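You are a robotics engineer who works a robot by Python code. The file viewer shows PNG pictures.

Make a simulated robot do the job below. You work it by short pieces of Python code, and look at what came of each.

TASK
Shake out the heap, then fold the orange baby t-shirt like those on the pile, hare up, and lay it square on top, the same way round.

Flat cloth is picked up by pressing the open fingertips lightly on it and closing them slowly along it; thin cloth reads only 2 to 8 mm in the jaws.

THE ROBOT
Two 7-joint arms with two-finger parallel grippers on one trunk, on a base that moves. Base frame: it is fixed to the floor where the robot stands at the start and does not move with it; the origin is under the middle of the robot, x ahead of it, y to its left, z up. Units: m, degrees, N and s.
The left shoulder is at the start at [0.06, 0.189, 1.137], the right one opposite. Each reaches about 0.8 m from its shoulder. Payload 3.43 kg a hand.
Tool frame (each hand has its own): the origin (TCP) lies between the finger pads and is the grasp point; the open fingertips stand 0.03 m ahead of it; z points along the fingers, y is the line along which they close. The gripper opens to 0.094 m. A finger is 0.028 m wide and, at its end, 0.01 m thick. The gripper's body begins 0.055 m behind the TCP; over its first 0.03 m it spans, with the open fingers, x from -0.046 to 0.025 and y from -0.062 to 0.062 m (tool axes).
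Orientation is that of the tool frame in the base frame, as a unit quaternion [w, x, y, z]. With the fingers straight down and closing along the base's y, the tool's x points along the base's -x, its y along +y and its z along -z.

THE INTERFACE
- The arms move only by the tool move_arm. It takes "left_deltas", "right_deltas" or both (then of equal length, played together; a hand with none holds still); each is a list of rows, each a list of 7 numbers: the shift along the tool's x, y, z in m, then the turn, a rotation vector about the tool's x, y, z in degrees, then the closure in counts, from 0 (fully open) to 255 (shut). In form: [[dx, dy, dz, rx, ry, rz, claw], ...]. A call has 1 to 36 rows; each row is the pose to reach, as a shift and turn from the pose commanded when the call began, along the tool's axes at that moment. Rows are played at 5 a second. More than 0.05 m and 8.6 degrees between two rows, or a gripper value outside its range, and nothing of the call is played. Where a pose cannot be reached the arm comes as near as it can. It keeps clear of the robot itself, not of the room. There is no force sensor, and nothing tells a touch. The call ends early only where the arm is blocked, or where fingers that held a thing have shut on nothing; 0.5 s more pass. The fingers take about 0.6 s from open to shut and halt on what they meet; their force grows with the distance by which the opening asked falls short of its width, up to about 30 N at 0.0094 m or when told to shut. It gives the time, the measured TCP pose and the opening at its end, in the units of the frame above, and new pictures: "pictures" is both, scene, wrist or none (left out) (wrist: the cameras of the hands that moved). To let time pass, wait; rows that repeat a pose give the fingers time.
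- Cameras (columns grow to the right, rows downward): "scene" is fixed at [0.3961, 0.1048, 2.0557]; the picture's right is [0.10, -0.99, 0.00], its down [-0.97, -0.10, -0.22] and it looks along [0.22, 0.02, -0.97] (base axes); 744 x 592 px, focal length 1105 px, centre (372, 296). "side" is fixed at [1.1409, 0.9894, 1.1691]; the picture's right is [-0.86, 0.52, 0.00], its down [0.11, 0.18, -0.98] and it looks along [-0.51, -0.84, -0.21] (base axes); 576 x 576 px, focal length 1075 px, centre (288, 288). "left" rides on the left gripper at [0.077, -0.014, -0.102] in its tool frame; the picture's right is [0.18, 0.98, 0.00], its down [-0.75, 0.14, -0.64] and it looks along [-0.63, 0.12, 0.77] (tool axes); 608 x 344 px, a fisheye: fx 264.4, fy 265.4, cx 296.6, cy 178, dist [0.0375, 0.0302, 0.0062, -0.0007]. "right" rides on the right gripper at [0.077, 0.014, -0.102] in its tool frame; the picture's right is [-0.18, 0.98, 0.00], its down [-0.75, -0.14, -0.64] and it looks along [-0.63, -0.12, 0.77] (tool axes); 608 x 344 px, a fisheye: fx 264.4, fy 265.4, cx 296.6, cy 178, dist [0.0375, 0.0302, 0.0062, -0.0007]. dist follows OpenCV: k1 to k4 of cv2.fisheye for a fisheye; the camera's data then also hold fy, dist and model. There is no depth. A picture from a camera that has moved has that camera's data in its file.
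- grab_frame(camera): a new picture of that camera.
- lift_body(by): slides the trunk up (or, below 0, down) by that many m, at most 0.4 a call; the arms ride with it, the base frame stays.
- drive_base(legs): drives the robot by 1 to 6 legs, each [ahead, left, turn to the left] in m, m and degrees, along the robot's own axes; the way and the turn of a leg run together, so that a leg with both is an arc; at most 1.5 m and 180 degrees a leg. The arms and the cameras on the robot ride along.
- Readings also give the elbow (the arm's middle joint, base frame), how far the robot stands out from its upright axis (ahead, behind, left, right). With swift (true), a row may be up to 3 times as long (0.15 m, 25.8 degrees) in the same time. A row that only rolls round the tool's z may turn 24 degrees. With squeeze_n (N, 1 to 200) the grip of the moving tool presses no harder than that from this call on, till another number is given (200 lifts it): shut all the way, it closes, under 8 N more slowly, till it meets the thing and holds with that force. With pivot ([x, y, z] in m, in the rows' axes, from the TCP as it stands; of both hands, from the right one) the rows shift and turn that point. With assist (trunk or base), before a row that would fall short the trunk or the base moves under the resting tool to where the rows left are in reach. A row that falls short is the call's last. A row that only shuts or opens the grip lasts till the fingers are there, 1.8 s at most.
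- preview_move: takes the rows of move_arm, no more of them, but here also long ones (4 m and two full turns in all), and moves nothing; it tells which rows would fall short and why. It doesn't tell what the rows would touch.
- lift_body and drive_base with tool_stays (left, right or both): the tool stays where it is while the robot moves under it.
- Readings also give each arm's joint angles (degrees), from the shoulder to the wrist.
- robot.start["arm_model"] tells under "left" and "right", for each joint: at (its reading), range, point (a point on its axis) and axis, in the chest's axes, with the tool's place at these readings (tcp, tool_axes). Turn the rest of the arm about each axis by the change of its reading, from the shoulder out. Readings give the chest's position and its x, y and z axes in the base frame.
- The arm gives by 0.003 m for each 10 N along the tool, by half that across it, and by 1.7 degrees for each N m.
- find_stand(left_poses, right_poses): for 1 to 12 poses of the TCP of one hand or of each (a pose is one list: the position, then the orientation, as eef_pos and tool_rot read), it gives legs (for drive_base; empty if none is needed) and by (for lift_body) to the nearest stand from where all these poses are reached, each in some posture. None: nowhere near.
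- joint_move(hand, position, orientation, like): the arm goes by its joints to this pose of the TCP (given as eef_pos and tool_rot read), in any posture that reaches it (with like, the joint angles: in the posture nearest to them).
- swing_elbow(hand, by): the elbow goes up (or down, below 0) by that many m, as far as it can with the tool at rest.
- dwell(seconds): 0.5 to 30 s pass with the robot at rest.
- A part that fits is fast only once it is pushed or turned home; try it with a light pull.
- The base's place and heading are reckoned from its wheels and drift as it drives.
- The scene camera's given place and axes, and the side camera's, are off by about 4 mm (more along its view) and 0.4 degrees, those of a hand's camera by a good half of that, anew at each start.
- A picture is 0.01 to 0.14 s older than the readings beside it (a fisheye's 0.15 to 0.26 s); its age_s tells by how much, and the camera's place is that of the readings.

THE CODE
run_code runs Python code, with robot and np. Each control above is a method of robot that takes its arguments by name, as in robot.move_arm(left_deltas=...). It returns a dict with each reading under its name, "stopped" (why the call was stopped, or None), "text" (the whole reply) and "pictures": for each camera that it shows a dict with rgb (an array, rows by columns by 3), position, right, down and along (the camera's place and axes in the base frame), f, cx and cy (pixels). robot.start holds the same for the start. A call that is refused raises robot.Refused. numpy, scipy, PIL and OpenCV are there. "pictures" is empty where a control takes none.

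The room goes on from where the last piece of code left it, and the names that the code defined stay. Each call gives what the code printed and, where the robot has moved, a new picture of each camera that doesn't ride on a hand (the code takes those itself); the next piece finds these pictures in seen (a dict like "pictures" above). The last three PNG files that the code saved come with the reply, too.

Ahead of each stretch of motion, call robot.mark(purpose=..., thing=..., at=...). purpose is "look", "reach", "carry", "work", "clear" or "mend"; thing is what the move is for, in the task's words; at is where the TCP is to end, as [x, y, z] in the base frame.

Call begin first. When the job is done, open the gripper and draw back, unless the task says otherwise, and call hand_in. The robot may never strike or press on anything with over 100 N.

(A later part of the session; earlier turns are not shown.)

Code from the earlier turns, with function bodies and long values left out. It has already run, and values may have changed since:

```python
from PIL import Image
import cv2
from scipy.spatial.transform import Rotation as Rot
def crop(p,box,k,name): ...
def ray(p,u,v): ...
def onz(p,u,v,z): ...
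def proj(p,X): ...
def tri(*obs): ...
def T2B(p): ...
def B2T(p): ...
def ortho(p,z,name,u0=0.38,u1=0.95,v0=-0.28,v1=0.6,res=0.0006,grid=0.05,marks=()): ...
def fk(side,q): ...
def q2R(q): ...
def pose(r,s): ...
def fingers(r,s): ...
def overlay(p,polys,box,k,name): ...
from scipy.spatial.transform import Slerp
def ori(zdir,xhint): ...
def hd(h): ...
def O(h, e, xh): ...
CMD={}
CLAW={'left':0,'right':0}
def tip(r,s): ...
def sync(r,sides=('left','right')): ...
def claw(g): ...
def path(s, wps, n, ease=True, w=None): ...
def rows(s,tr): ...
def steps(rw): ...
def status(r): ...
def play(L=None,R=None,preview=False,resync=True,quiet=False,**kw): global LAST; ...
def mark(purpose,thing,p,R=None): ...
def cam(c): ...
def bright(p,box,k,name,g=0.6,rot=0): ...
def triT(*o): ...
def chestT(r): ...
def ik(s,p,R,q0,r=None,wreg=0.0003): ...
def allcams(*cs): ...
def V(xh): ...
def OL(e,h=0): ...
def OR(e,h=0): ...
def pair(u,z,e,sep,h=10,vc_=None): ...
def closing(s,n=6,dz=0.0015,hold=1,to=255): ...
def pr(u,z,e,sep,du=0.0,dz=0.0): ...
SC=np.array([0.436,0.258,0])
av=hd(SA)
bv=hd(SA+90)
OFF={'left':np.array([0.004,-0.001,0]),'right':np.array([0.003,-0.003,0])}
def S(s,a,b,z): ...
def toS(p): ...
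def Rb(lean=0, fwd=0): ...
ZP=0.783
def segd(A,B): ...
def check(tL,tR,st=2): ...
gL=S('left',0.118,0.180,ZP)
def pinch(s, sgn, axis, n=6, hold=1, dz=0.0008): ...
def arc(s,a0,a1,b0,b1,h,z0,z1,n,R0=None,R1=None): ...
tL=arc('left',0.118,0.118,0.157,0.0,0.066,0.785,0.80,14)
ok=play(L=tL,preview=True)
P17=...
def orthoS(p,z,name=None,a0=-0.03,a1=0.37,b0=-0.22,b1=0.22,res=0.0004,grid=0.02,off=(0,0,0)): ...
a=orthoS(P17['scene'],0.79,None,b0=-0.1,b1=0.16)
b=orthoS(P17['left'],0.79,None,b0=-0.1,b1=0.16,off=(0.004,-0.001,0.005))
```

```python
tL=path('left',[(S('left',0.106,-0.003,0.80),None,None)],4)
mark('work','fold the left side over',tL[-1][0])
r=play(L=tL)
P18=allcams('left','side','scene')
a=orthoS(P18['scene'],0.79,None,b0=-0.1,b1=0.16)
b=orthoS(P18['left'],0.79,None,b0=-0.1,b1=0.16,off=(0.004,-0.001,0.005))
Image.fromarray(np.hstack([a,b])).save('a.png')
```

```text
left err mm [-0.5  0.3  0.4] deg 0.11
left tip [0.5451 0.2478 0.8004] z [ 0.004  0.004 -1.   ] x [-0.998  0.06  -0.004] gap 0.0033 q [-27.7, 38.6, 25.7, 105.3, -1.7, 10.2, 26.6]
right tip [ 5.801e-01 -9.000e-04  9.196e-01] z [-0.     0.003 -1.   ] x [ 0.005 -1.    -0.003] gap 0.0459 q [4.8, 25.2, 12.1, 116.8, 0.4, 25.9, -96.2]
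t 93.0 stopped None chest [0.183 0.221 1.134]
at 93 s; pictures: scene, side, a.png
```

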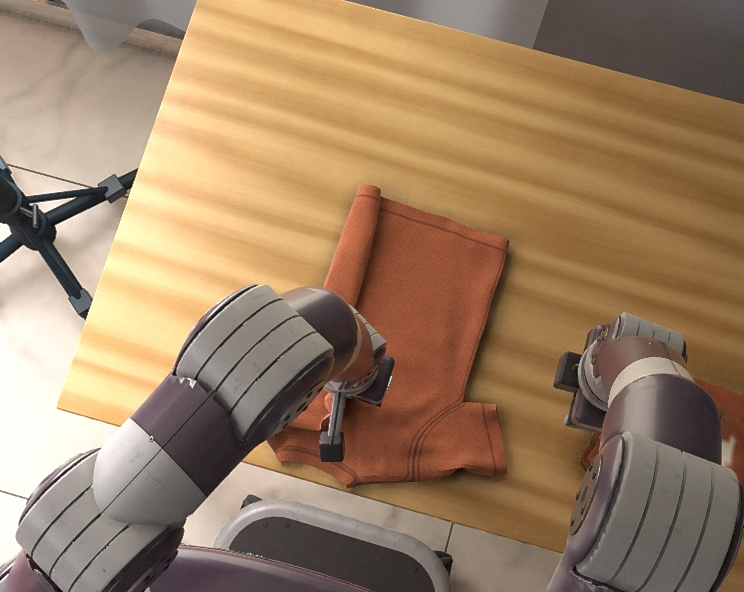

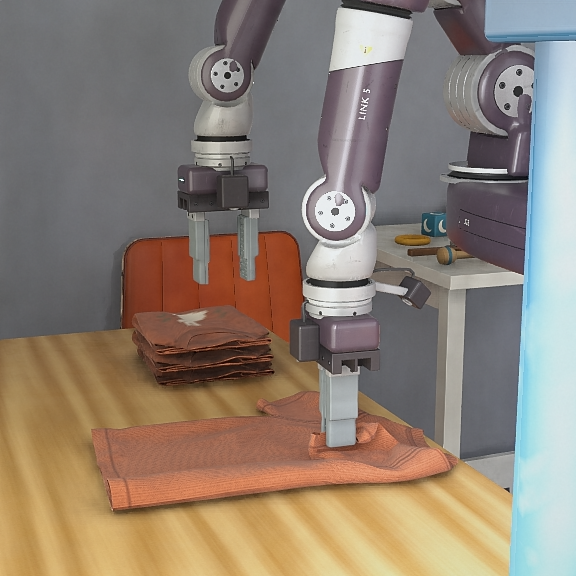

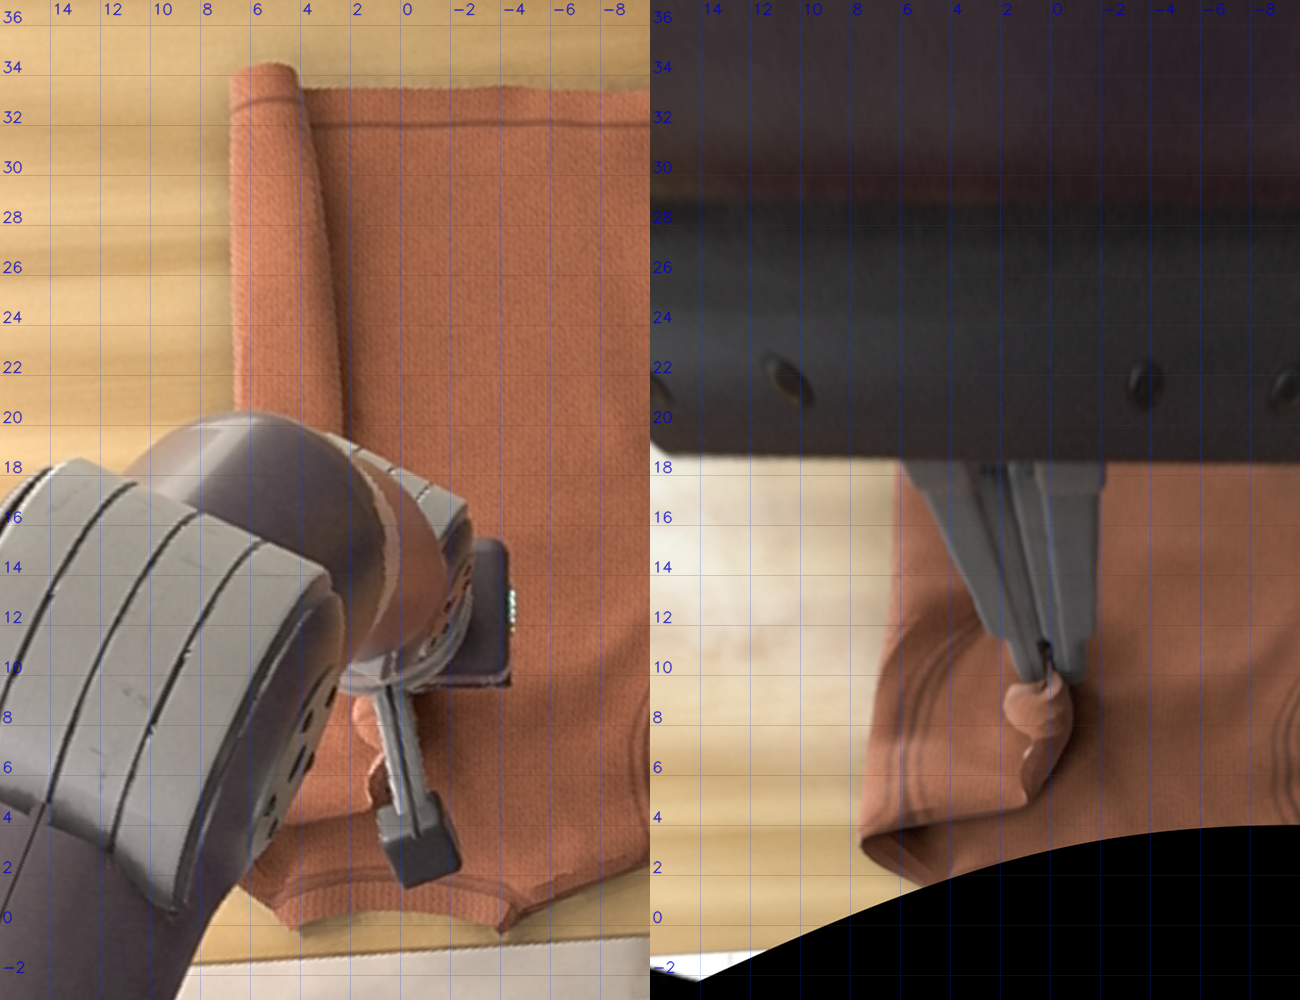

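```python
pL=np.array([0.63,0.45,0.91])
tL=path('left',[(S('left',0.106,-0.023,0.801),None,claw(0.045)),(S('left',0.108,-0.028,0.85),None,claw(0.05)),(pL,V(140),None)],18,w=[2.2,2,5])
gR=S('right',0.111,-0.181,ZP)
tR=path('right',[(gR+[0.003,-0.006,0.04],Rb(),claw(0.05)),(gR,None,None)],18,w=[9,2.6])
ok=play(L=tL,R=tR,preview=True)
if 'every row' in ok:
    mark('reach','right sleeve of the orange baby t-shirt',gR)
    r=play(L=tL,R=tR,resync=False);sync(r,('left',))
    P19=allcams('right','side','scene')
    orthoS(P19['scene'],0.79,'a.png')
    bright(P19['right'],(120,0,480,240),3,'b.png',g=0.8)
    crop(P19['side'],(40,360,520,576),3,'c.png')
```

```text
{'left_deltas': (18, (np.float64(0.0433), np.float64(4.34))), 'right_deltas': (18, (np.float64(0.0115), np.float64(7.8)))}
every row is in reach
left err mm [-0.2 -0.5 -1.5] deg 0.47
right err mm [0.5 0.1 1.1] deg 0.64
left tip [0.6298 0.4495 0.9085] z [-0.004 -0.007 -1.   ] x [-0.767  0.642 -0.002] gap 0.0511 q [6.8, 29.0, 18.6, 101.3, 0.6, 31.1, -46.5]
right tip [0.5393 0.0677 0.7841] z [ 0.01   0.001 -1.   ] x [-0.998  0.066 -0.01 ] gap 0.0488 q [-7.5, 39.2, 28.3, 111.7, -6.0, 0.1, 16.6]
t 97.8 stopped None chest [0.183 0.222 1.138]
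at 98 s; pictures: scene, side, a.png, b.png, c.png
```

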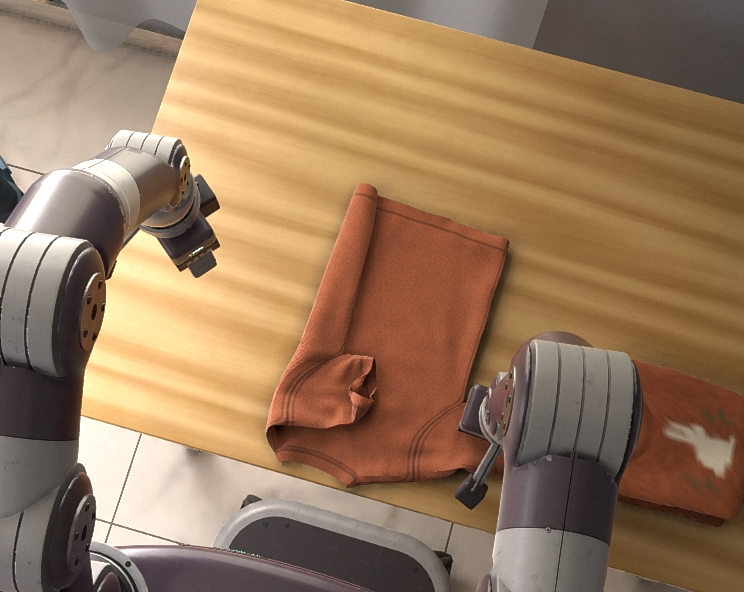

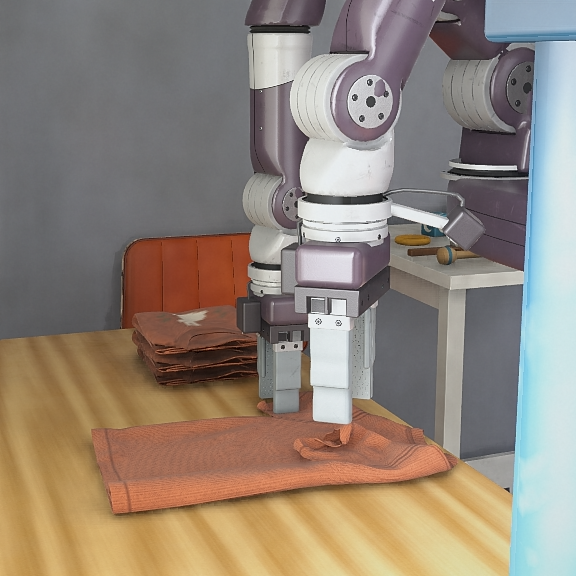

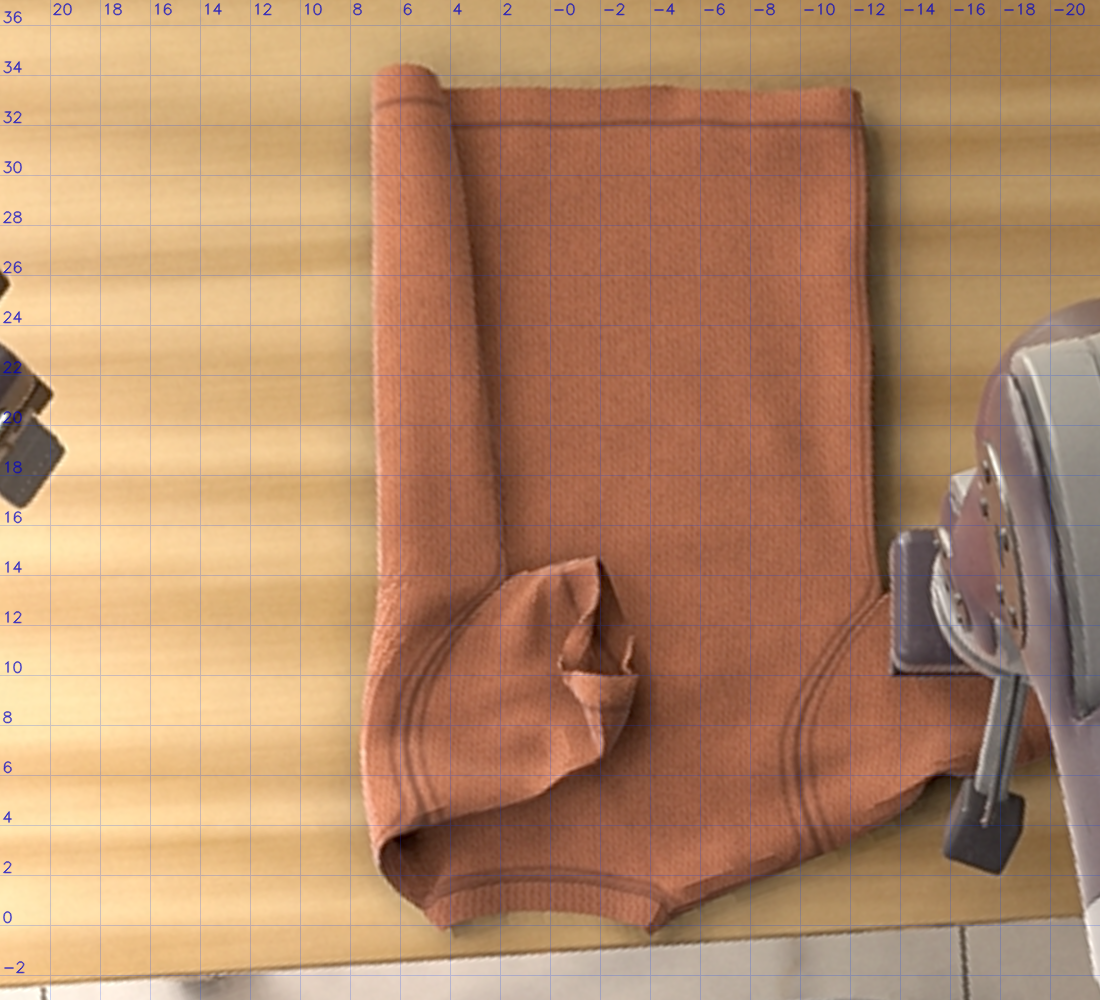

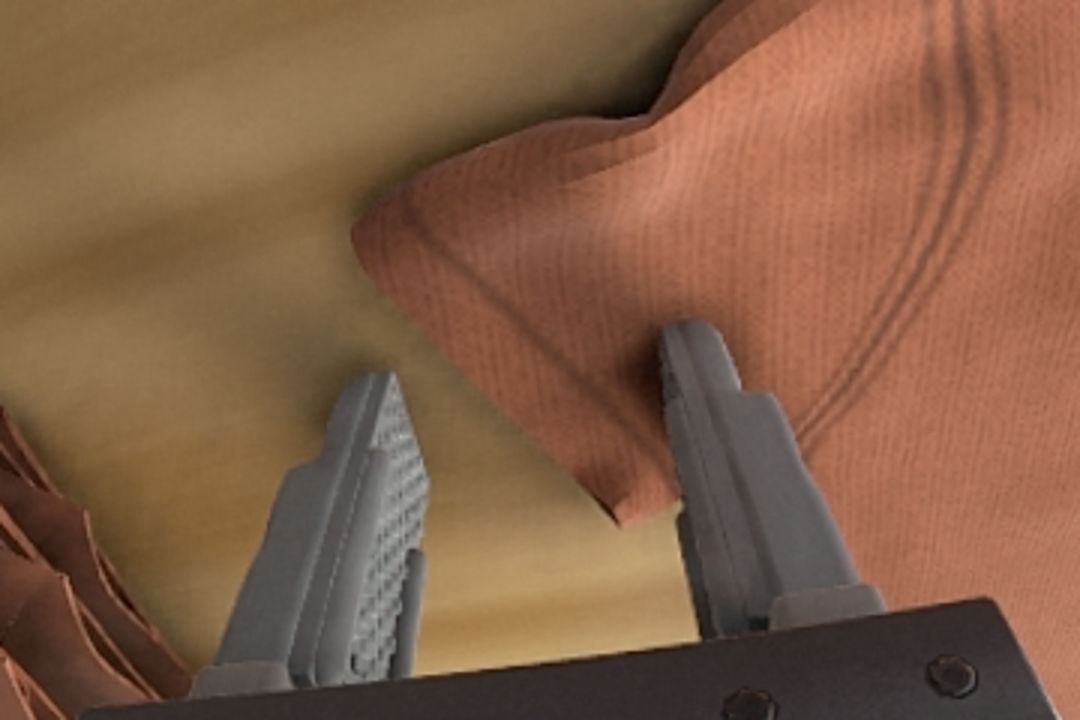

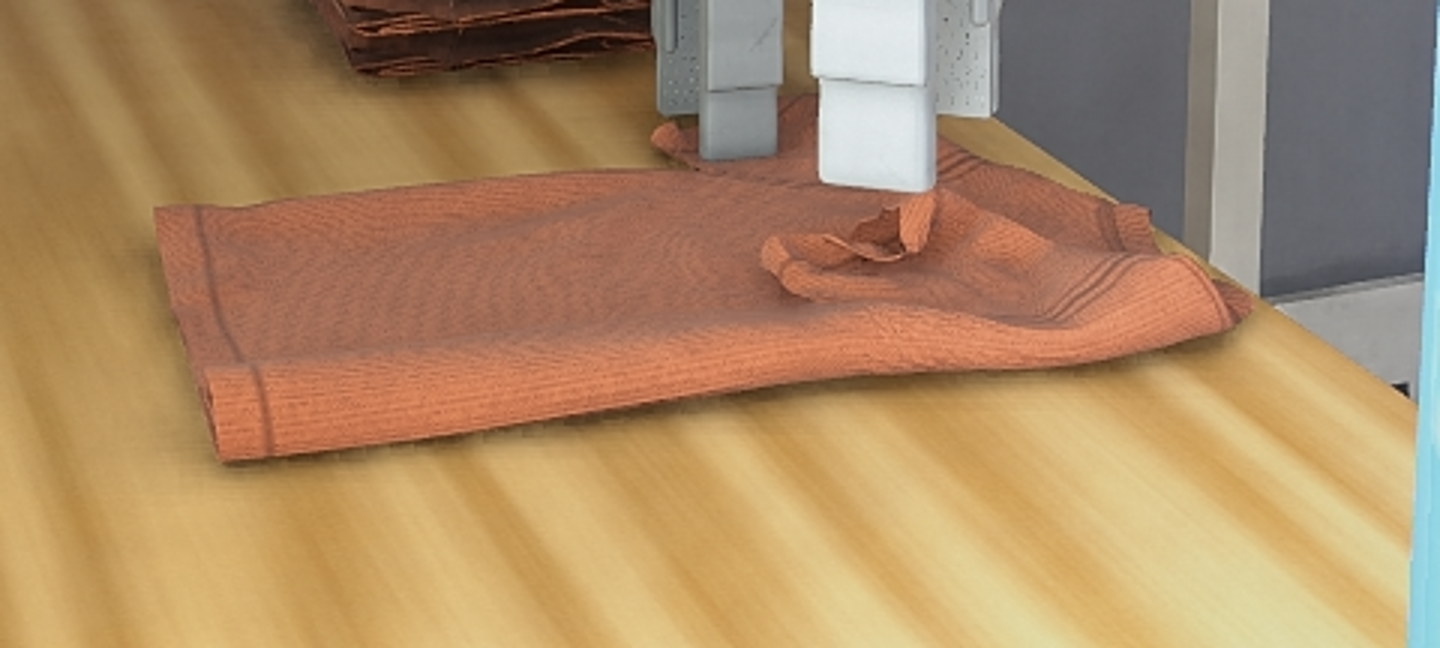

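```python
Rs_=Rb(-4)
p0=S('left',0.098,0.014,0.789)
tL=path('left',[(p0+[0.008,0.02,0.05],Rs_,claw(0.004)),(p0,None,None)],12,w=[5,2.2])
for f in np.linspace(0,1,7)[1:]:
    g=0.004+0.054*f
    tL.append((p0-bv*(g-0.004)/2+[0,0,(g-0.004)/2*0.07],Rs_,claw(g)))
sv=dict(CMD);sc_=dict(CLAW);CMD['left']=tL[-1][:2];CLAW['left']=tL[-1][2]
pL=np.array([0.70,0.50,0.93])
tL+=path('left',[(tL[-1][0]+[0,0,0.045],None,None),(pL,V(120),claw(0.05))],13,w=[2,6])
CMD.update(sv);CLAW.update(sc_)
ok=play(L=tL,preview=True)
if 'every row' in ok:
    mark('work','smooth the left cuff flat',tL[17][0])
    r=play(L=tL)
    P20=allcams('side','scene')
    orthoS(P20['scene'],0.79,'a.png')
    crop(P20['side'],(40,360,520,576),3,'c.png')
```

```text
{'left_deltas': (31, (np.float64(0.0588), np.float64(7.19)))}
every row is in reach
Traceback (most recent call last):
  File "code37", line 15, in <module>
    r=play(L=tL)
  File "code7", line 54, in play
    r=robot.move_arm(**a,**kw);LAST=r
Refused: row 28 steps farther than a row can; nothing moved
at 98 s; pictures: scene, side
```

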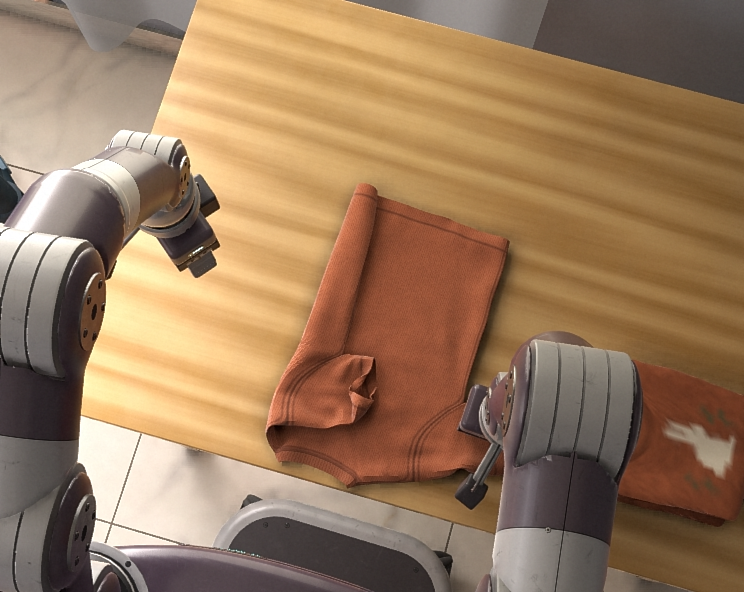

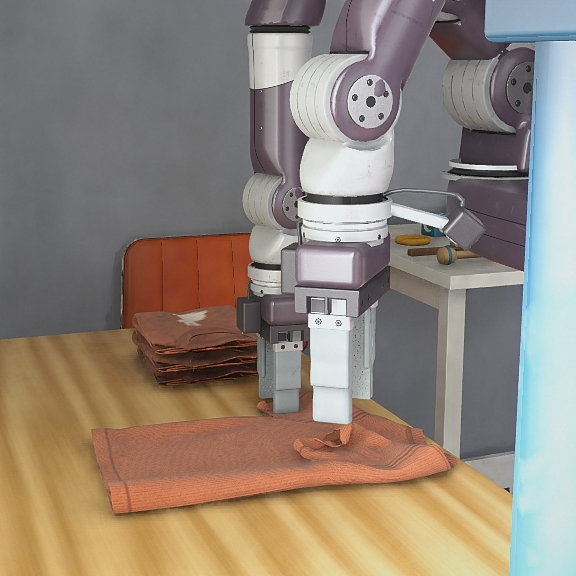

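```python
mark('work','smooth the left cuff flat',tL[17][0])
r=play(L=tL[:18],resync=False)
P20=allcams('side','left')
bright(P20['left'],(120,0,480,240),3,'b.png',g=0.8)
crop(P20['side'],(240,380,480,520),5,'c.png')
```

```text
left err mm [ 0.3  0.9 -0.5] deg 0.34
left tip [0.5373 0.2389 0.7904] z [-0.002 -0.064 -0.998] x [-0.998  0.062 -0.002] gap 0.0585 q [-27.2, 37.2, 32.3, 101.9, 25.8, 7.7, -1.2]
right tip [0.5387 0.0675 0.784 ] z [ 0.01   0.001 -1.   ] x [-0.998  0.066 -0.01 ] gap 0.0488 q [-7.6, 38.4, 29.8, 110.8, -6.5, 0.4, 17.1]
t 102.2 stopped None chest [0.183 0.222 1.138]
at 102 s; pictures: scene, side, b.png, c.png
```

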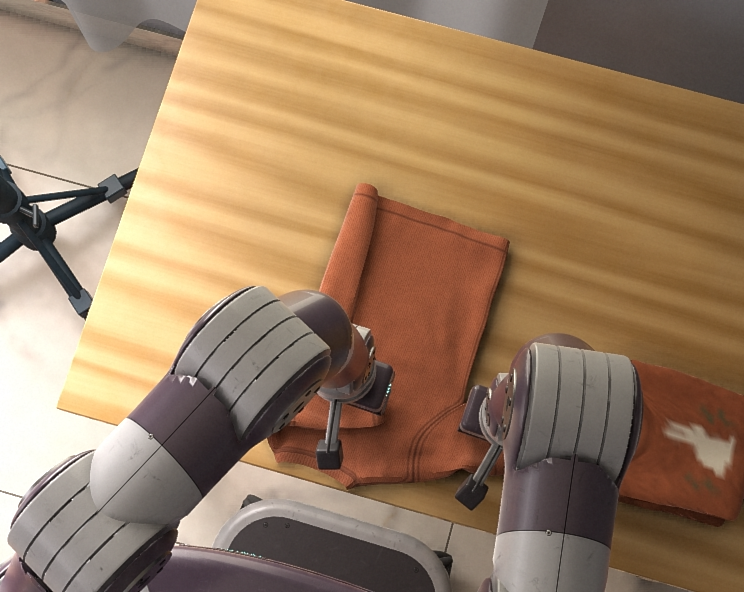

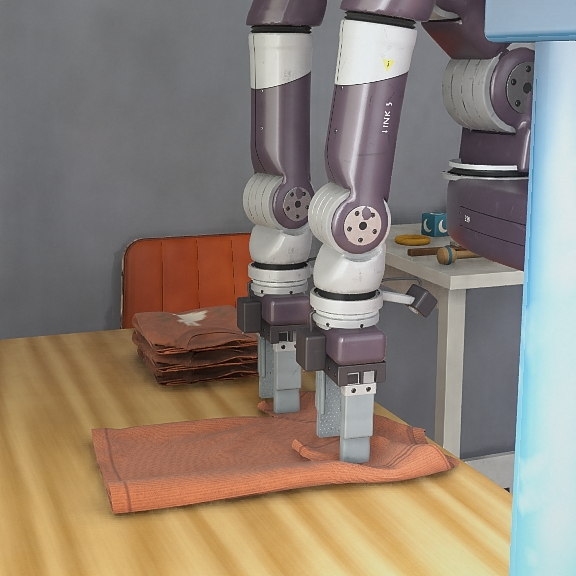

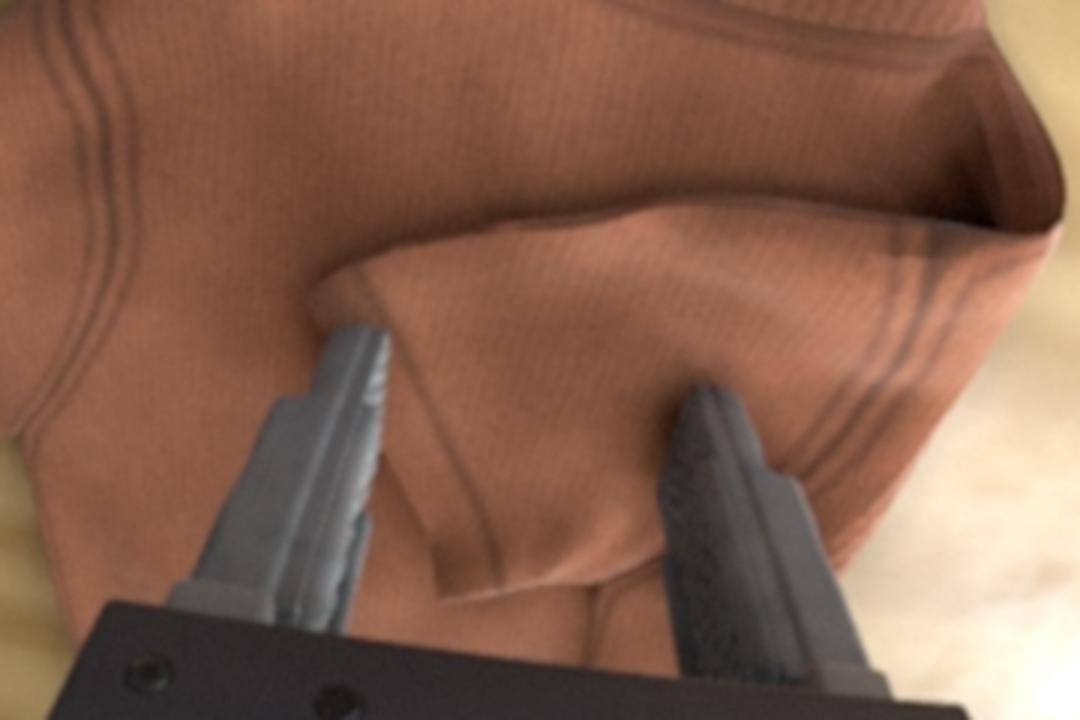

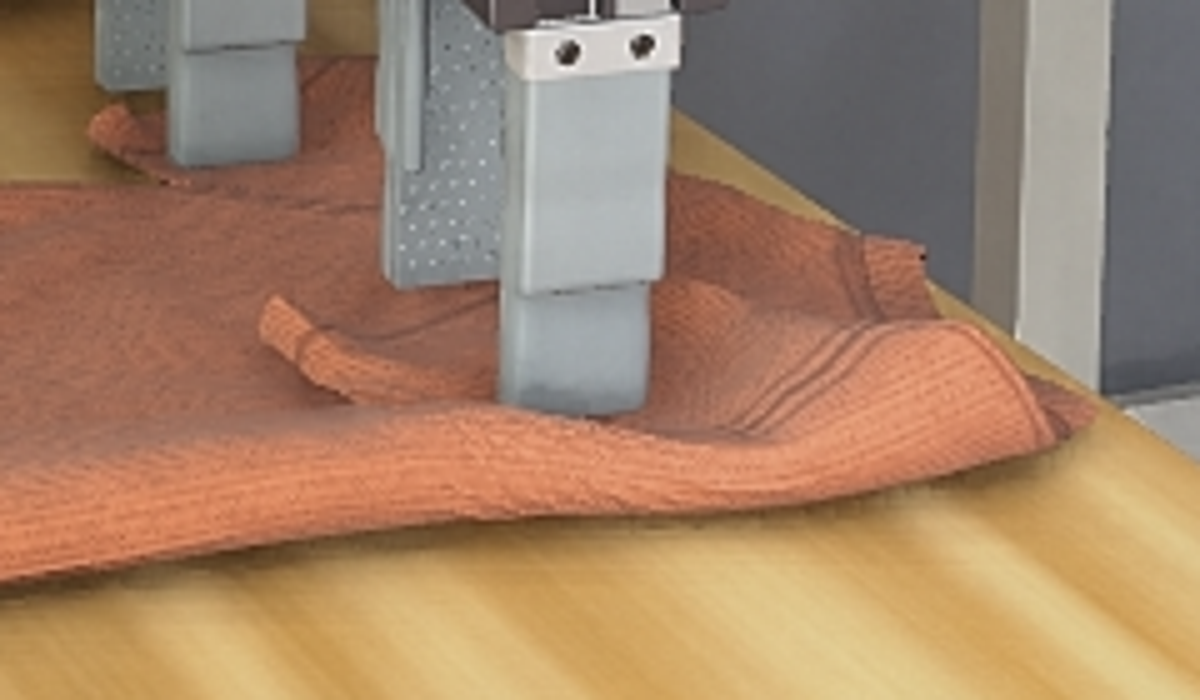

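```python
pL=np.array([0.72,0.50,0.92])
tL=path('left',[(CMD['left'][0]+[0,0,0.045],None,None),(pL,V(120),claw(0.05))],16,w=[2,7])
tR=pinch('right',1,bv,n=6,hold=1)
tR=[(CMD['right'][0],CMD['right'][1],CLAW['right'])]*5+tR;tR+=[tR[-1]]*(16-len(tR))
ok=play(L=tL,R=tR,preview=True)
if 'every row' in ok:
    mark('work','pinch the right sleeve',tR[-1][0])
    r=play(L=tL,R=tR,resync=False);sync(r,('left',))
    p=cam('right');bright(p,(120,0,480,240),3,'b.png',g=0.8)
    tR=arc('right',0.111,0.100,-0.158,-0.002,0.064,0.785,0.804,17)
    fr=np.clip((np.arange(1,18)-4)/12,0,1);fr=fr*fr*(3-2*fr)
    tR=[(p_,Rb(-45*f),c) for (p_,R_,c),f in zip(tR,fr)]
    ok=play(R=tR,preview=True)
    if 'every row' in ok and r['right_finger_gap']>0.0018:
        mark('work','fold the right side over',tR[-1][0],tR[-1][1])
        r=play(R=tR)
        P21=allcams('right','side','scene','left')
        a=orthoS(P21['scene'],0.79,None,b0=-0.14,b1=0.12)
        b=orthoS(P21['right'],0.79,None,b0=-0.14,b1=0.12,off=(0.003,-0.003,0.005))
        Image.fromarray(np.hstack([a,b])).save('a.png')
        bright(P21['right'],(0,0,608,344),2,'c.png',g=0.8)
```

```text
{'left_deltas': (16, (np.float64(0.0472), np.float64(5.39))), 'right_deltas': (16, (np.float64(0.0038), np.float64(0.0)))}
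every row is in reach
left err mm [0.8 0.  0.4] deg 0.05
right err mm [0.9 0.4 0.8] deg 0.29
left tip [0.7208 0.5    0.9204] z [ 0.  0. -1.] x [-0.501  0.866  0.   ] gap 0.0496 q [11.4, 44.9, 9.4, 78.5, -0.1, 47.1, -70.6]
right tip [0.5411 0.0909 0.7846] z [ 0.004  0.    -1.   ] x [-0.998  0.064 -0.004] gap 0.003 q [-11.8, 39.9, 27.4, 110.9, -1.9, 1.5, 16.6]
t 106.6 stopped None chest [0.183 0.222 1.138]
{'right_deltas': (17, (np.float64(0.0196), np.float64(5.57)))}
right hand would fall short: row 13, 14, 15, 16, 17 (row 13: joint 6 at its end (1 is at the shoulder); short by 0.018 m and 5.0 degrees; another posture of the arm reaches the last pose; with assist the robot looks for a place from which the rows are in reach)
at 107 s; pictures: scene, side, b.png
```

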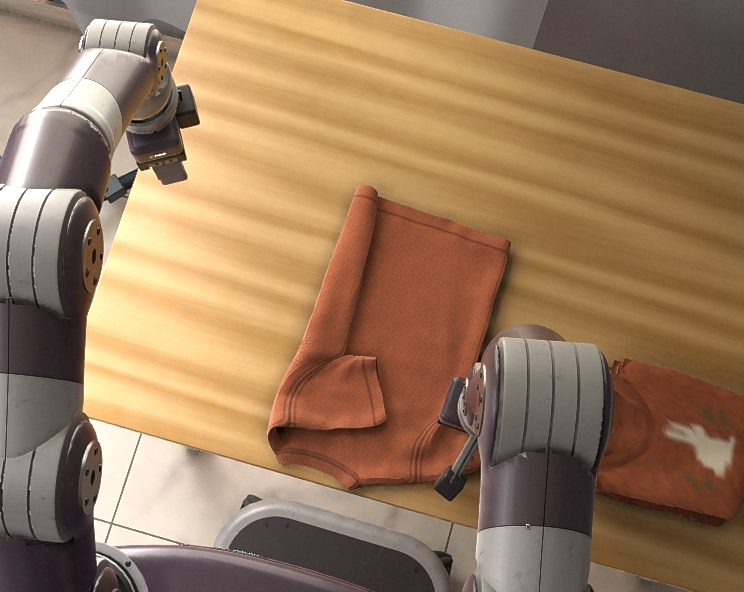

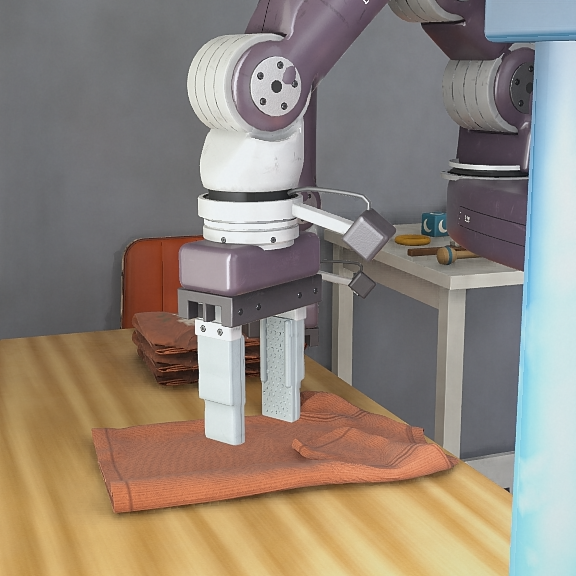

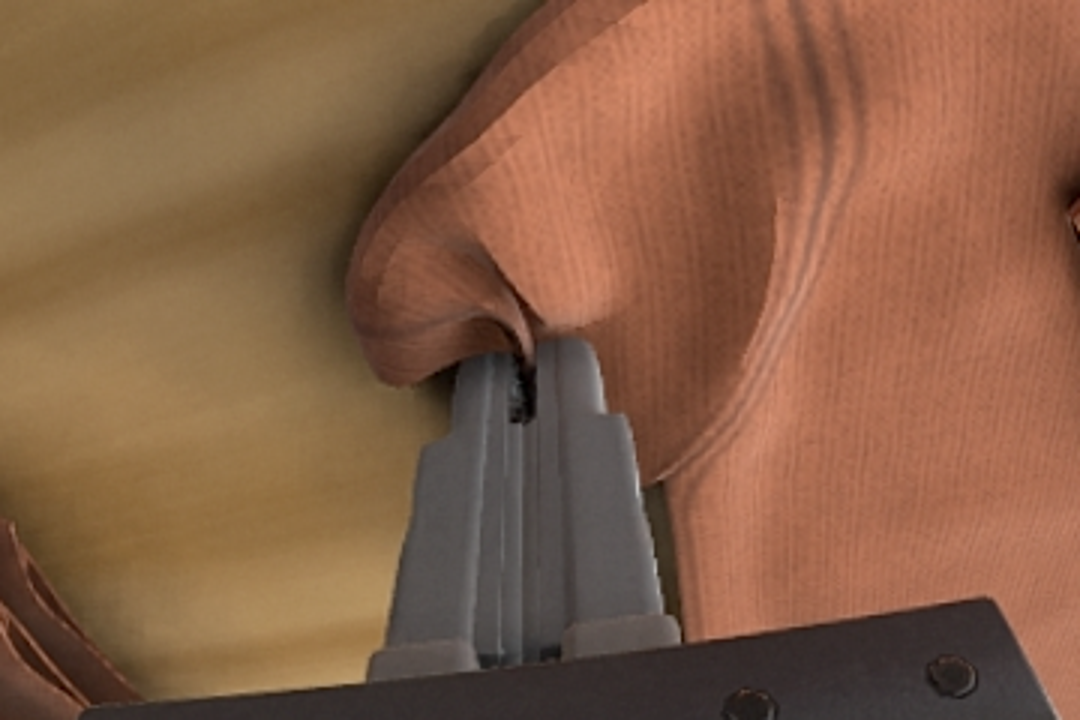

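```python
SA=-3.2;SC=np.array([0.434,0.254,0]);av=hd(SA);bv=hd(SA+90)
a0,b0=toS(CMD['right'][0]-OFF['right']);print(a0,b0)
tR=arc('right',a0,a0-0.009,b0,-0.004,0.064,0.785,0.805,14)
ok=play(R=tR,preview=True)
if 'every row' in ok:
    mark('work','fold the right side over',tR[-1][0],tR[-1][1])
    r=play(R=tR)
    P21=allcams('right','side','scene','left')
    a=orthoS(P21['scene'],0.79,None,b0=-0.14,b1=0.12)
    b=orthoS(P21['right'],0.79,None,b0=-0.14,b1=0.12,off=(0.003,-0.003,0.005))
    Image.fromarray(np.hstack([a,b])).save('a.png')
    bright(P21['right'],(0,0,608,344),2,'c.png',g=0.8)
```

```text
0.1119 -0.1545
{'right_deltas': (14, (np.float64(0.0208), np.float64(0.0)))}
every row is in reach
right err mm [ 1.1  0.4 -0.5] deg 0.21
left tip [0.7209 0.5005 0.92  ] z [ 0.  0. -1.] x [-0.501  0.866  0.   ] gap 0.0496 q [11.4, 44.9, 9.4, 78.4, -0.1, 47.1, -70.6]
right tip [0.5406 0.2417 0.8045] z [ 0.    -0.002 -1.   ] x [-0.998  0.064 -0.   ] gap 0.003 q [-35.7, 42.4, 21.6, 101.7, -0.6, 14.3, 39.1]
t 110.2 stopped None chest [0.184 0.223 1.138]
at 110 s; pictures: scene, side, a.png, c.png
```

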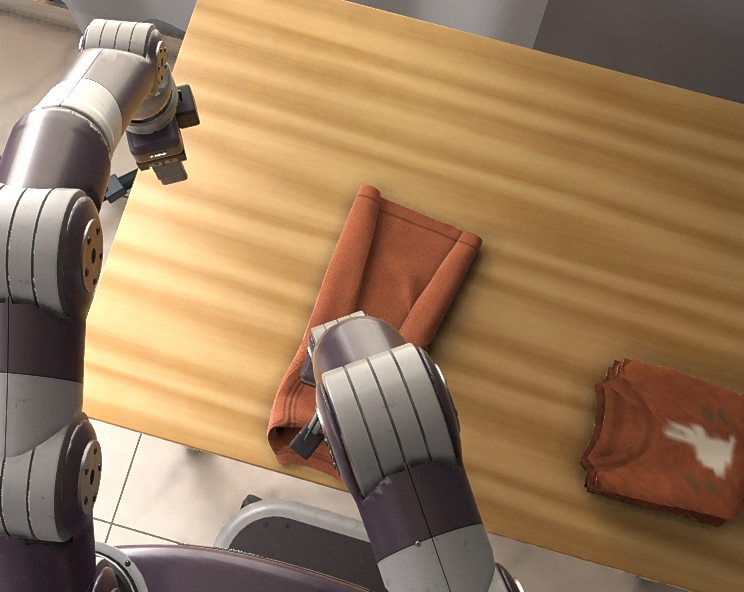

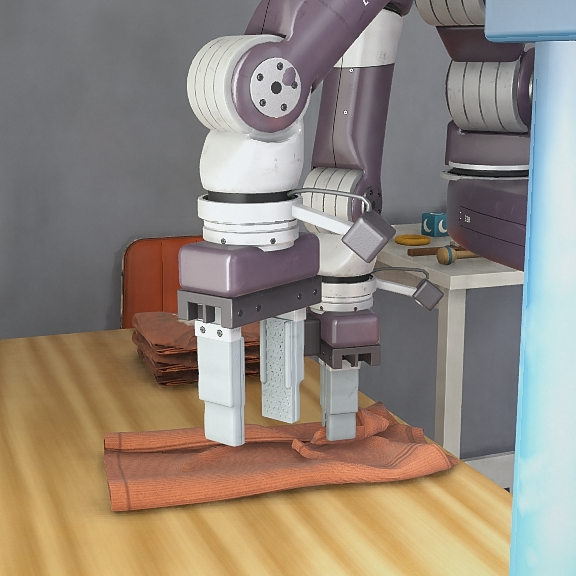

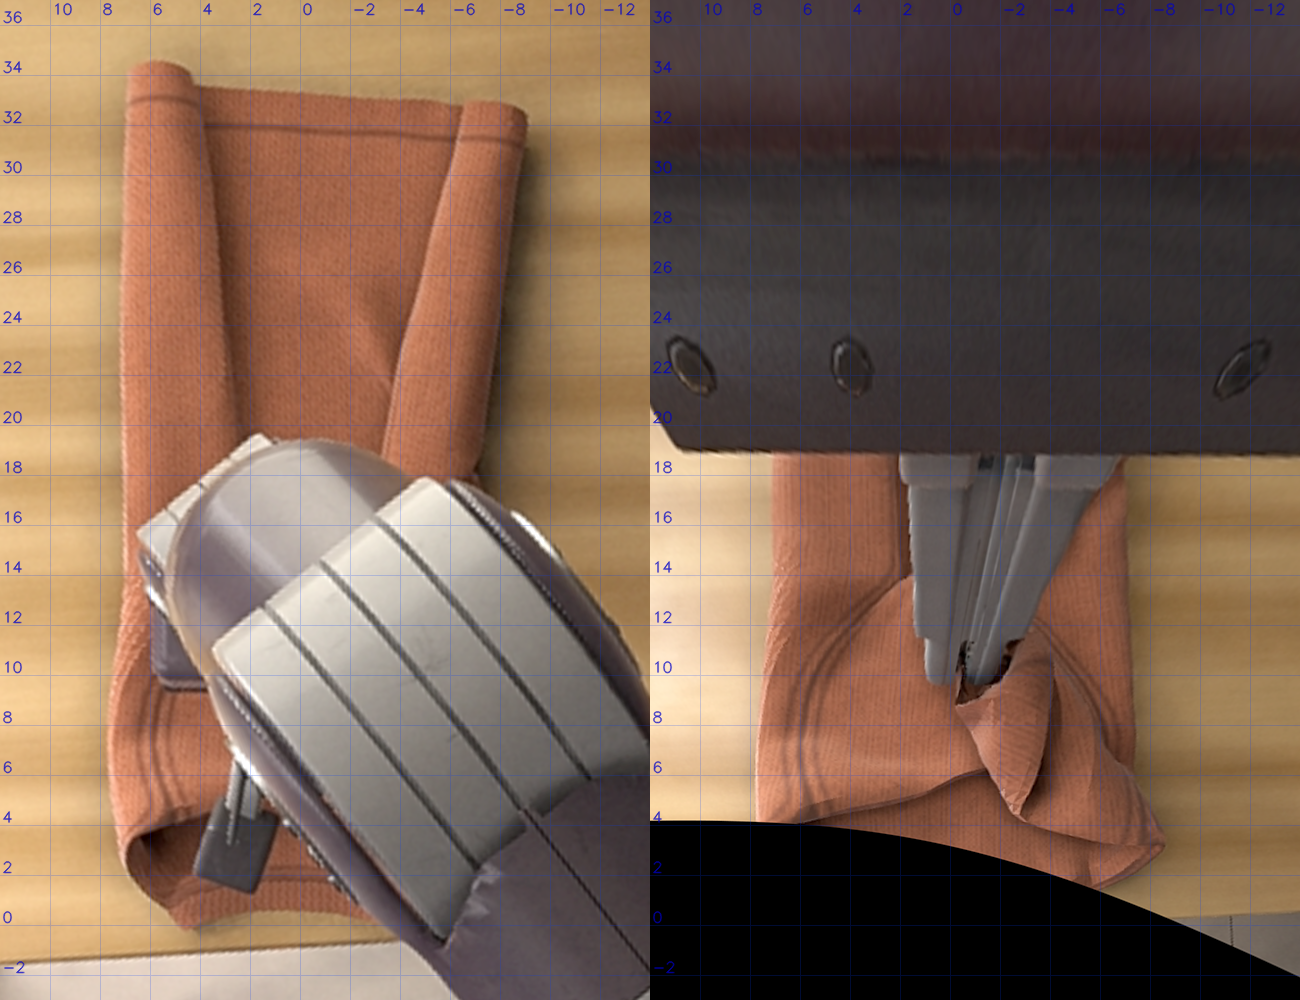

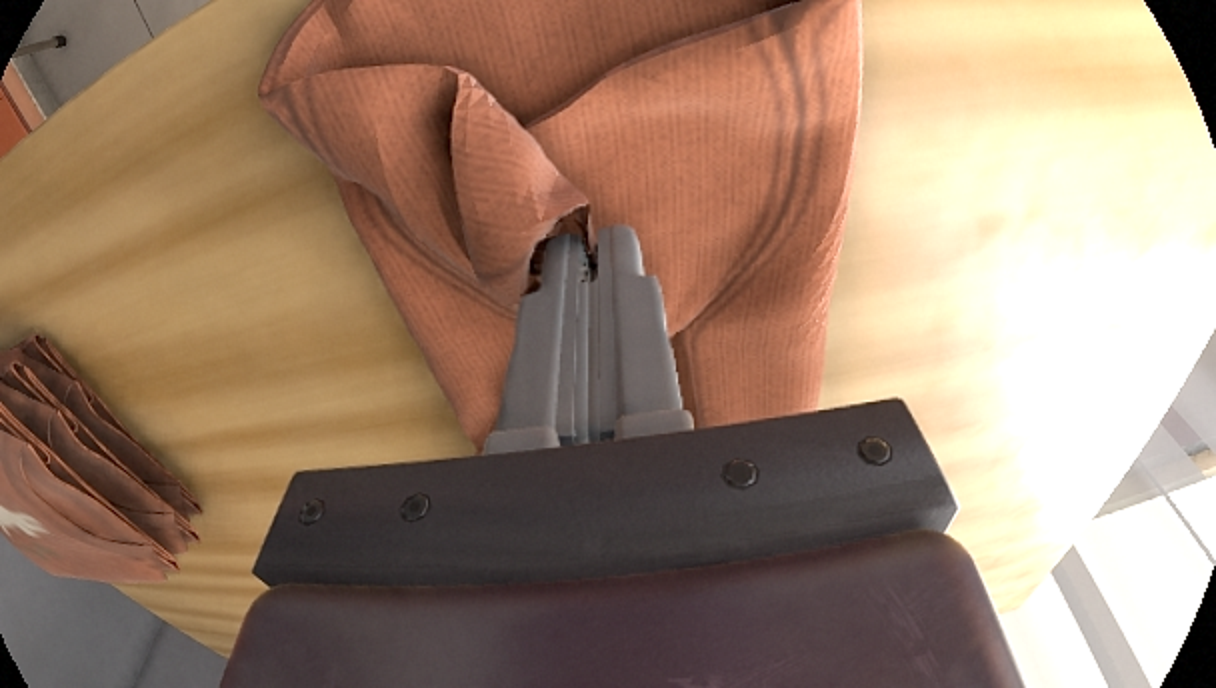

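```python
a0,b0=toS(CMD['right'][0]-OFF['right']);print(a0,b0)
tR=path('right',[(S('right',a0-0.010,b0+0.003,0.805),None,None)],4)
mark('work','fold the right side over',tR[-1][0])
r=play(R=tR)
P22=allcams('right','side','scene')
a=orthoS(P22['scene'],0.79,None,b0=-0.14,b1=0.12)
b=orthoS(P22['right'],0.795,None,b0=-0.14,b1=0.12,off=(0.003,-0.003,0.005))
Image.fromarray(np.hstack([a,b])).save('a.png')
crop(P22['side'],(280,380,480,500),6,'c.png')
```

```text
0.1039 -0.0035
right err mm [ 0.  -0.4  0.3] deg 0.11
left tip [0.7209 0.5005 0.9201] z [ 0.  0. -1.] x [-0.501  0.866  0.   ] gap 0.0496 q [11.4, 44.9, 9.4, 78.4, -0.1, 47.1, -70.6]
right tip [0.5308 0.2449 0.8053] z [ 0.    -0.004 -1.   ] x [-0.998  0.064 -0.   ] gap 0.003 q [-37.0, 41.5, 22.2, 103.0, -0.7, 13.3, 40.5]
t 111.2 stopped None chest [0.184 0.223 1.138]
at 111 s; pictures: scene, side, a.png, c.png
```

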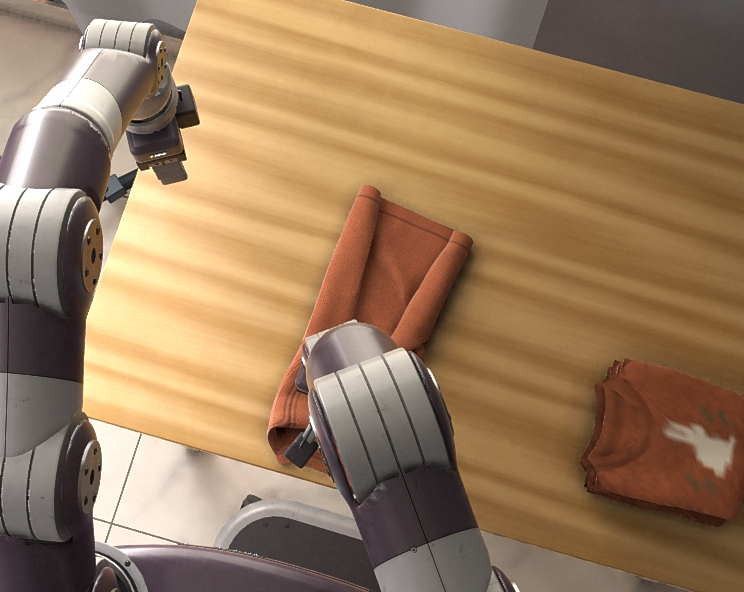

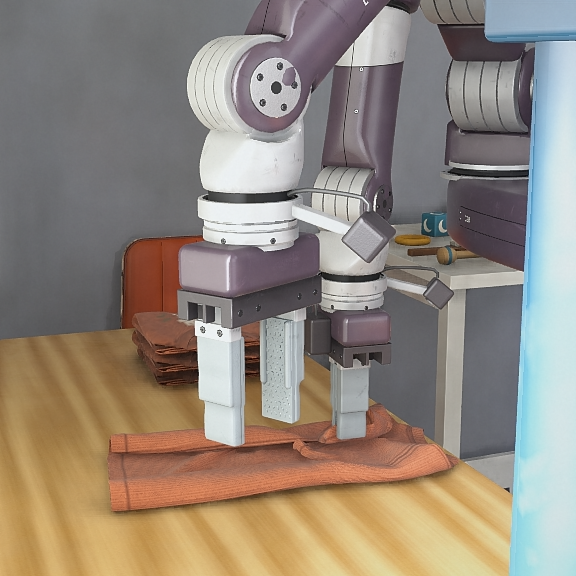

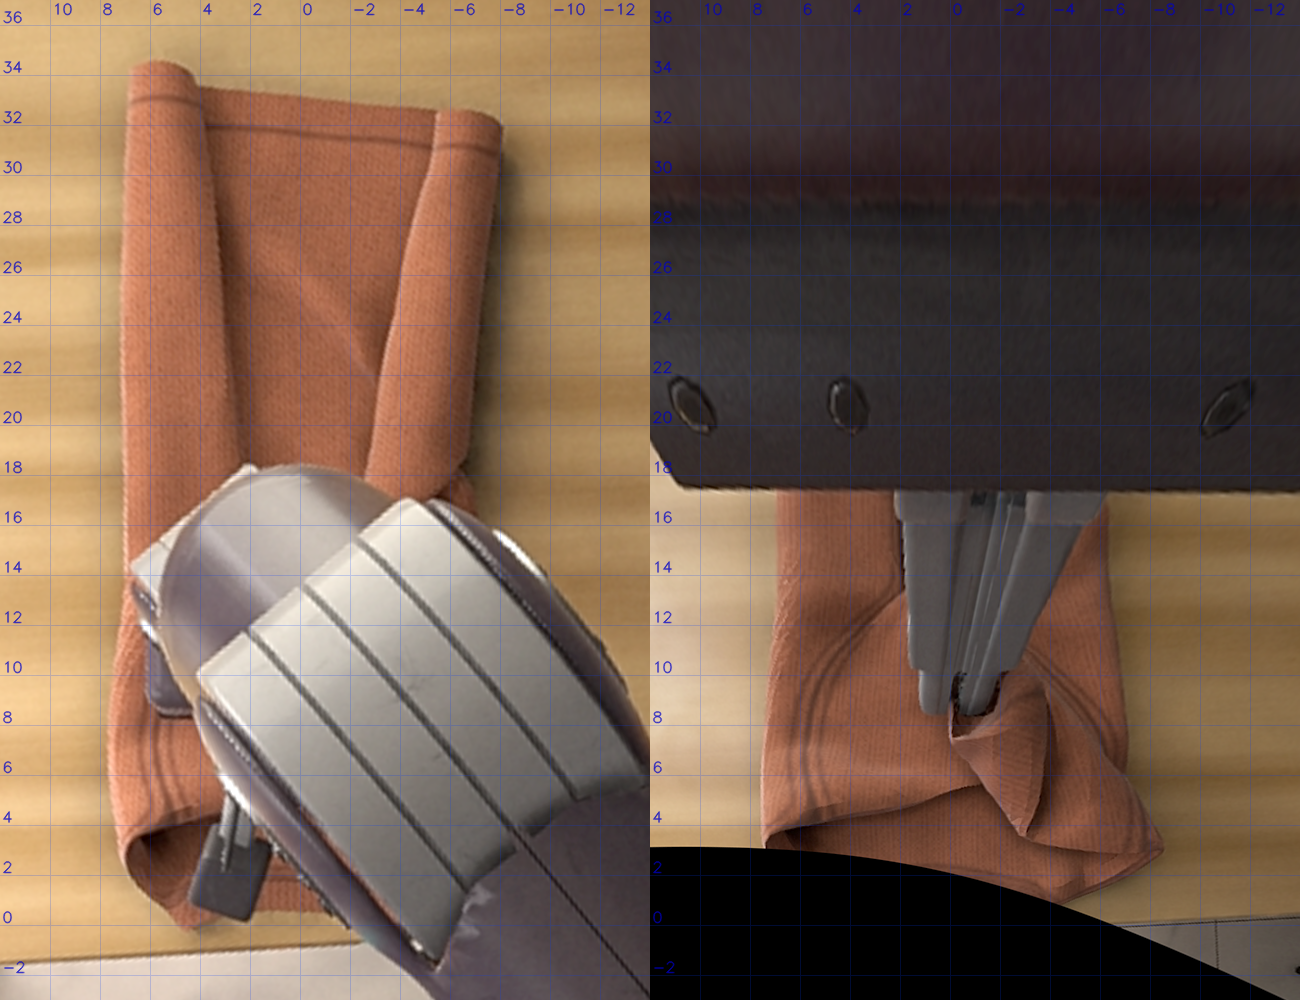

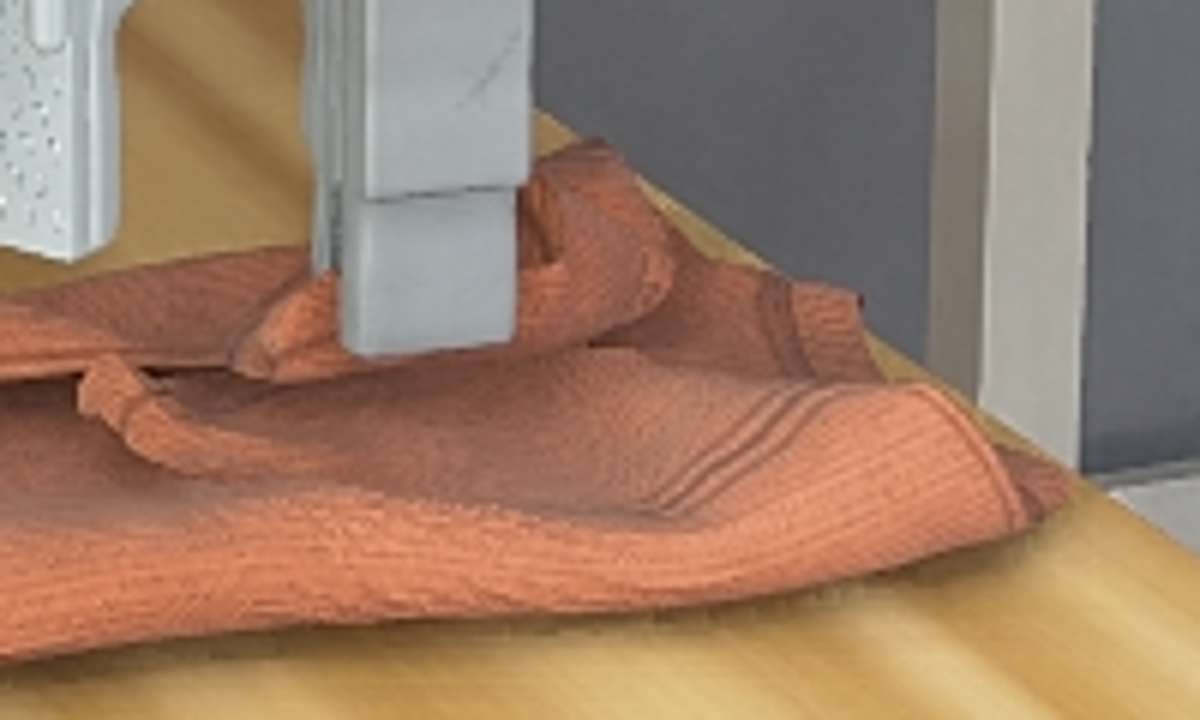

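```python
a0,b0=toS(CMD['right'][0]-OFF['right'])
tR=path('right',[(S('right',a0+0.005,b0+0.001,0.802),None,255),(S('right',a0+0.005,b0+0.02,0.802),None,claw(0.04)),(S('right',a0+0.002,b0+0.012,0.845),None,None),(S('right',0.09,-0.045,0.86),None,claw(0.03))],12,w=[1,2,2,2])
mark('clear','right sleeve of the orange baby t-shirt',tR[-1][0])
r=play(R=tR)
P23=allcams('right','side','scene')
a=orthoS(P23['scene'],0.79,None,b0=-0.14,b1=0.12)
b=orthoS(P23['right'],0.80,None,b0=-0.14,b1=0.12,off=(0.003,-0.003,0.005))
Image.fromarray(np.hstack([a,b])).save('a.png')
bright(P23['right'],(0,0,608,344),2,'b.png',g=0.8)
crop(P23['side'],(240,380,480,500),6,'c.png')
```

```text
right err mm [-0.7 -0.1 -0.3] deg 0.26
left tip [0.7209 0.5004 0.9201] z [ 0.  0. -1.] x [-0.501  0.866  0.   ] gap 0.0496 q [11.4, 44.9, 9.4, 78.4, -0.1, 47.1, -70.6]
right tip [0.5237 0.201  0.8597] z [ 0.004 -0.002 -1.   ] x [-0.998  0.064 -0.004] gap 0.0307 q [-31.6, 29.3, 22.6, 112.9, -0.7, 15.0, 35.2]
t 114.2 stopped None chest [0.184 0.223 1.138]
at 114 s; pictures: scene, side, a.png, b.png, c.png
```

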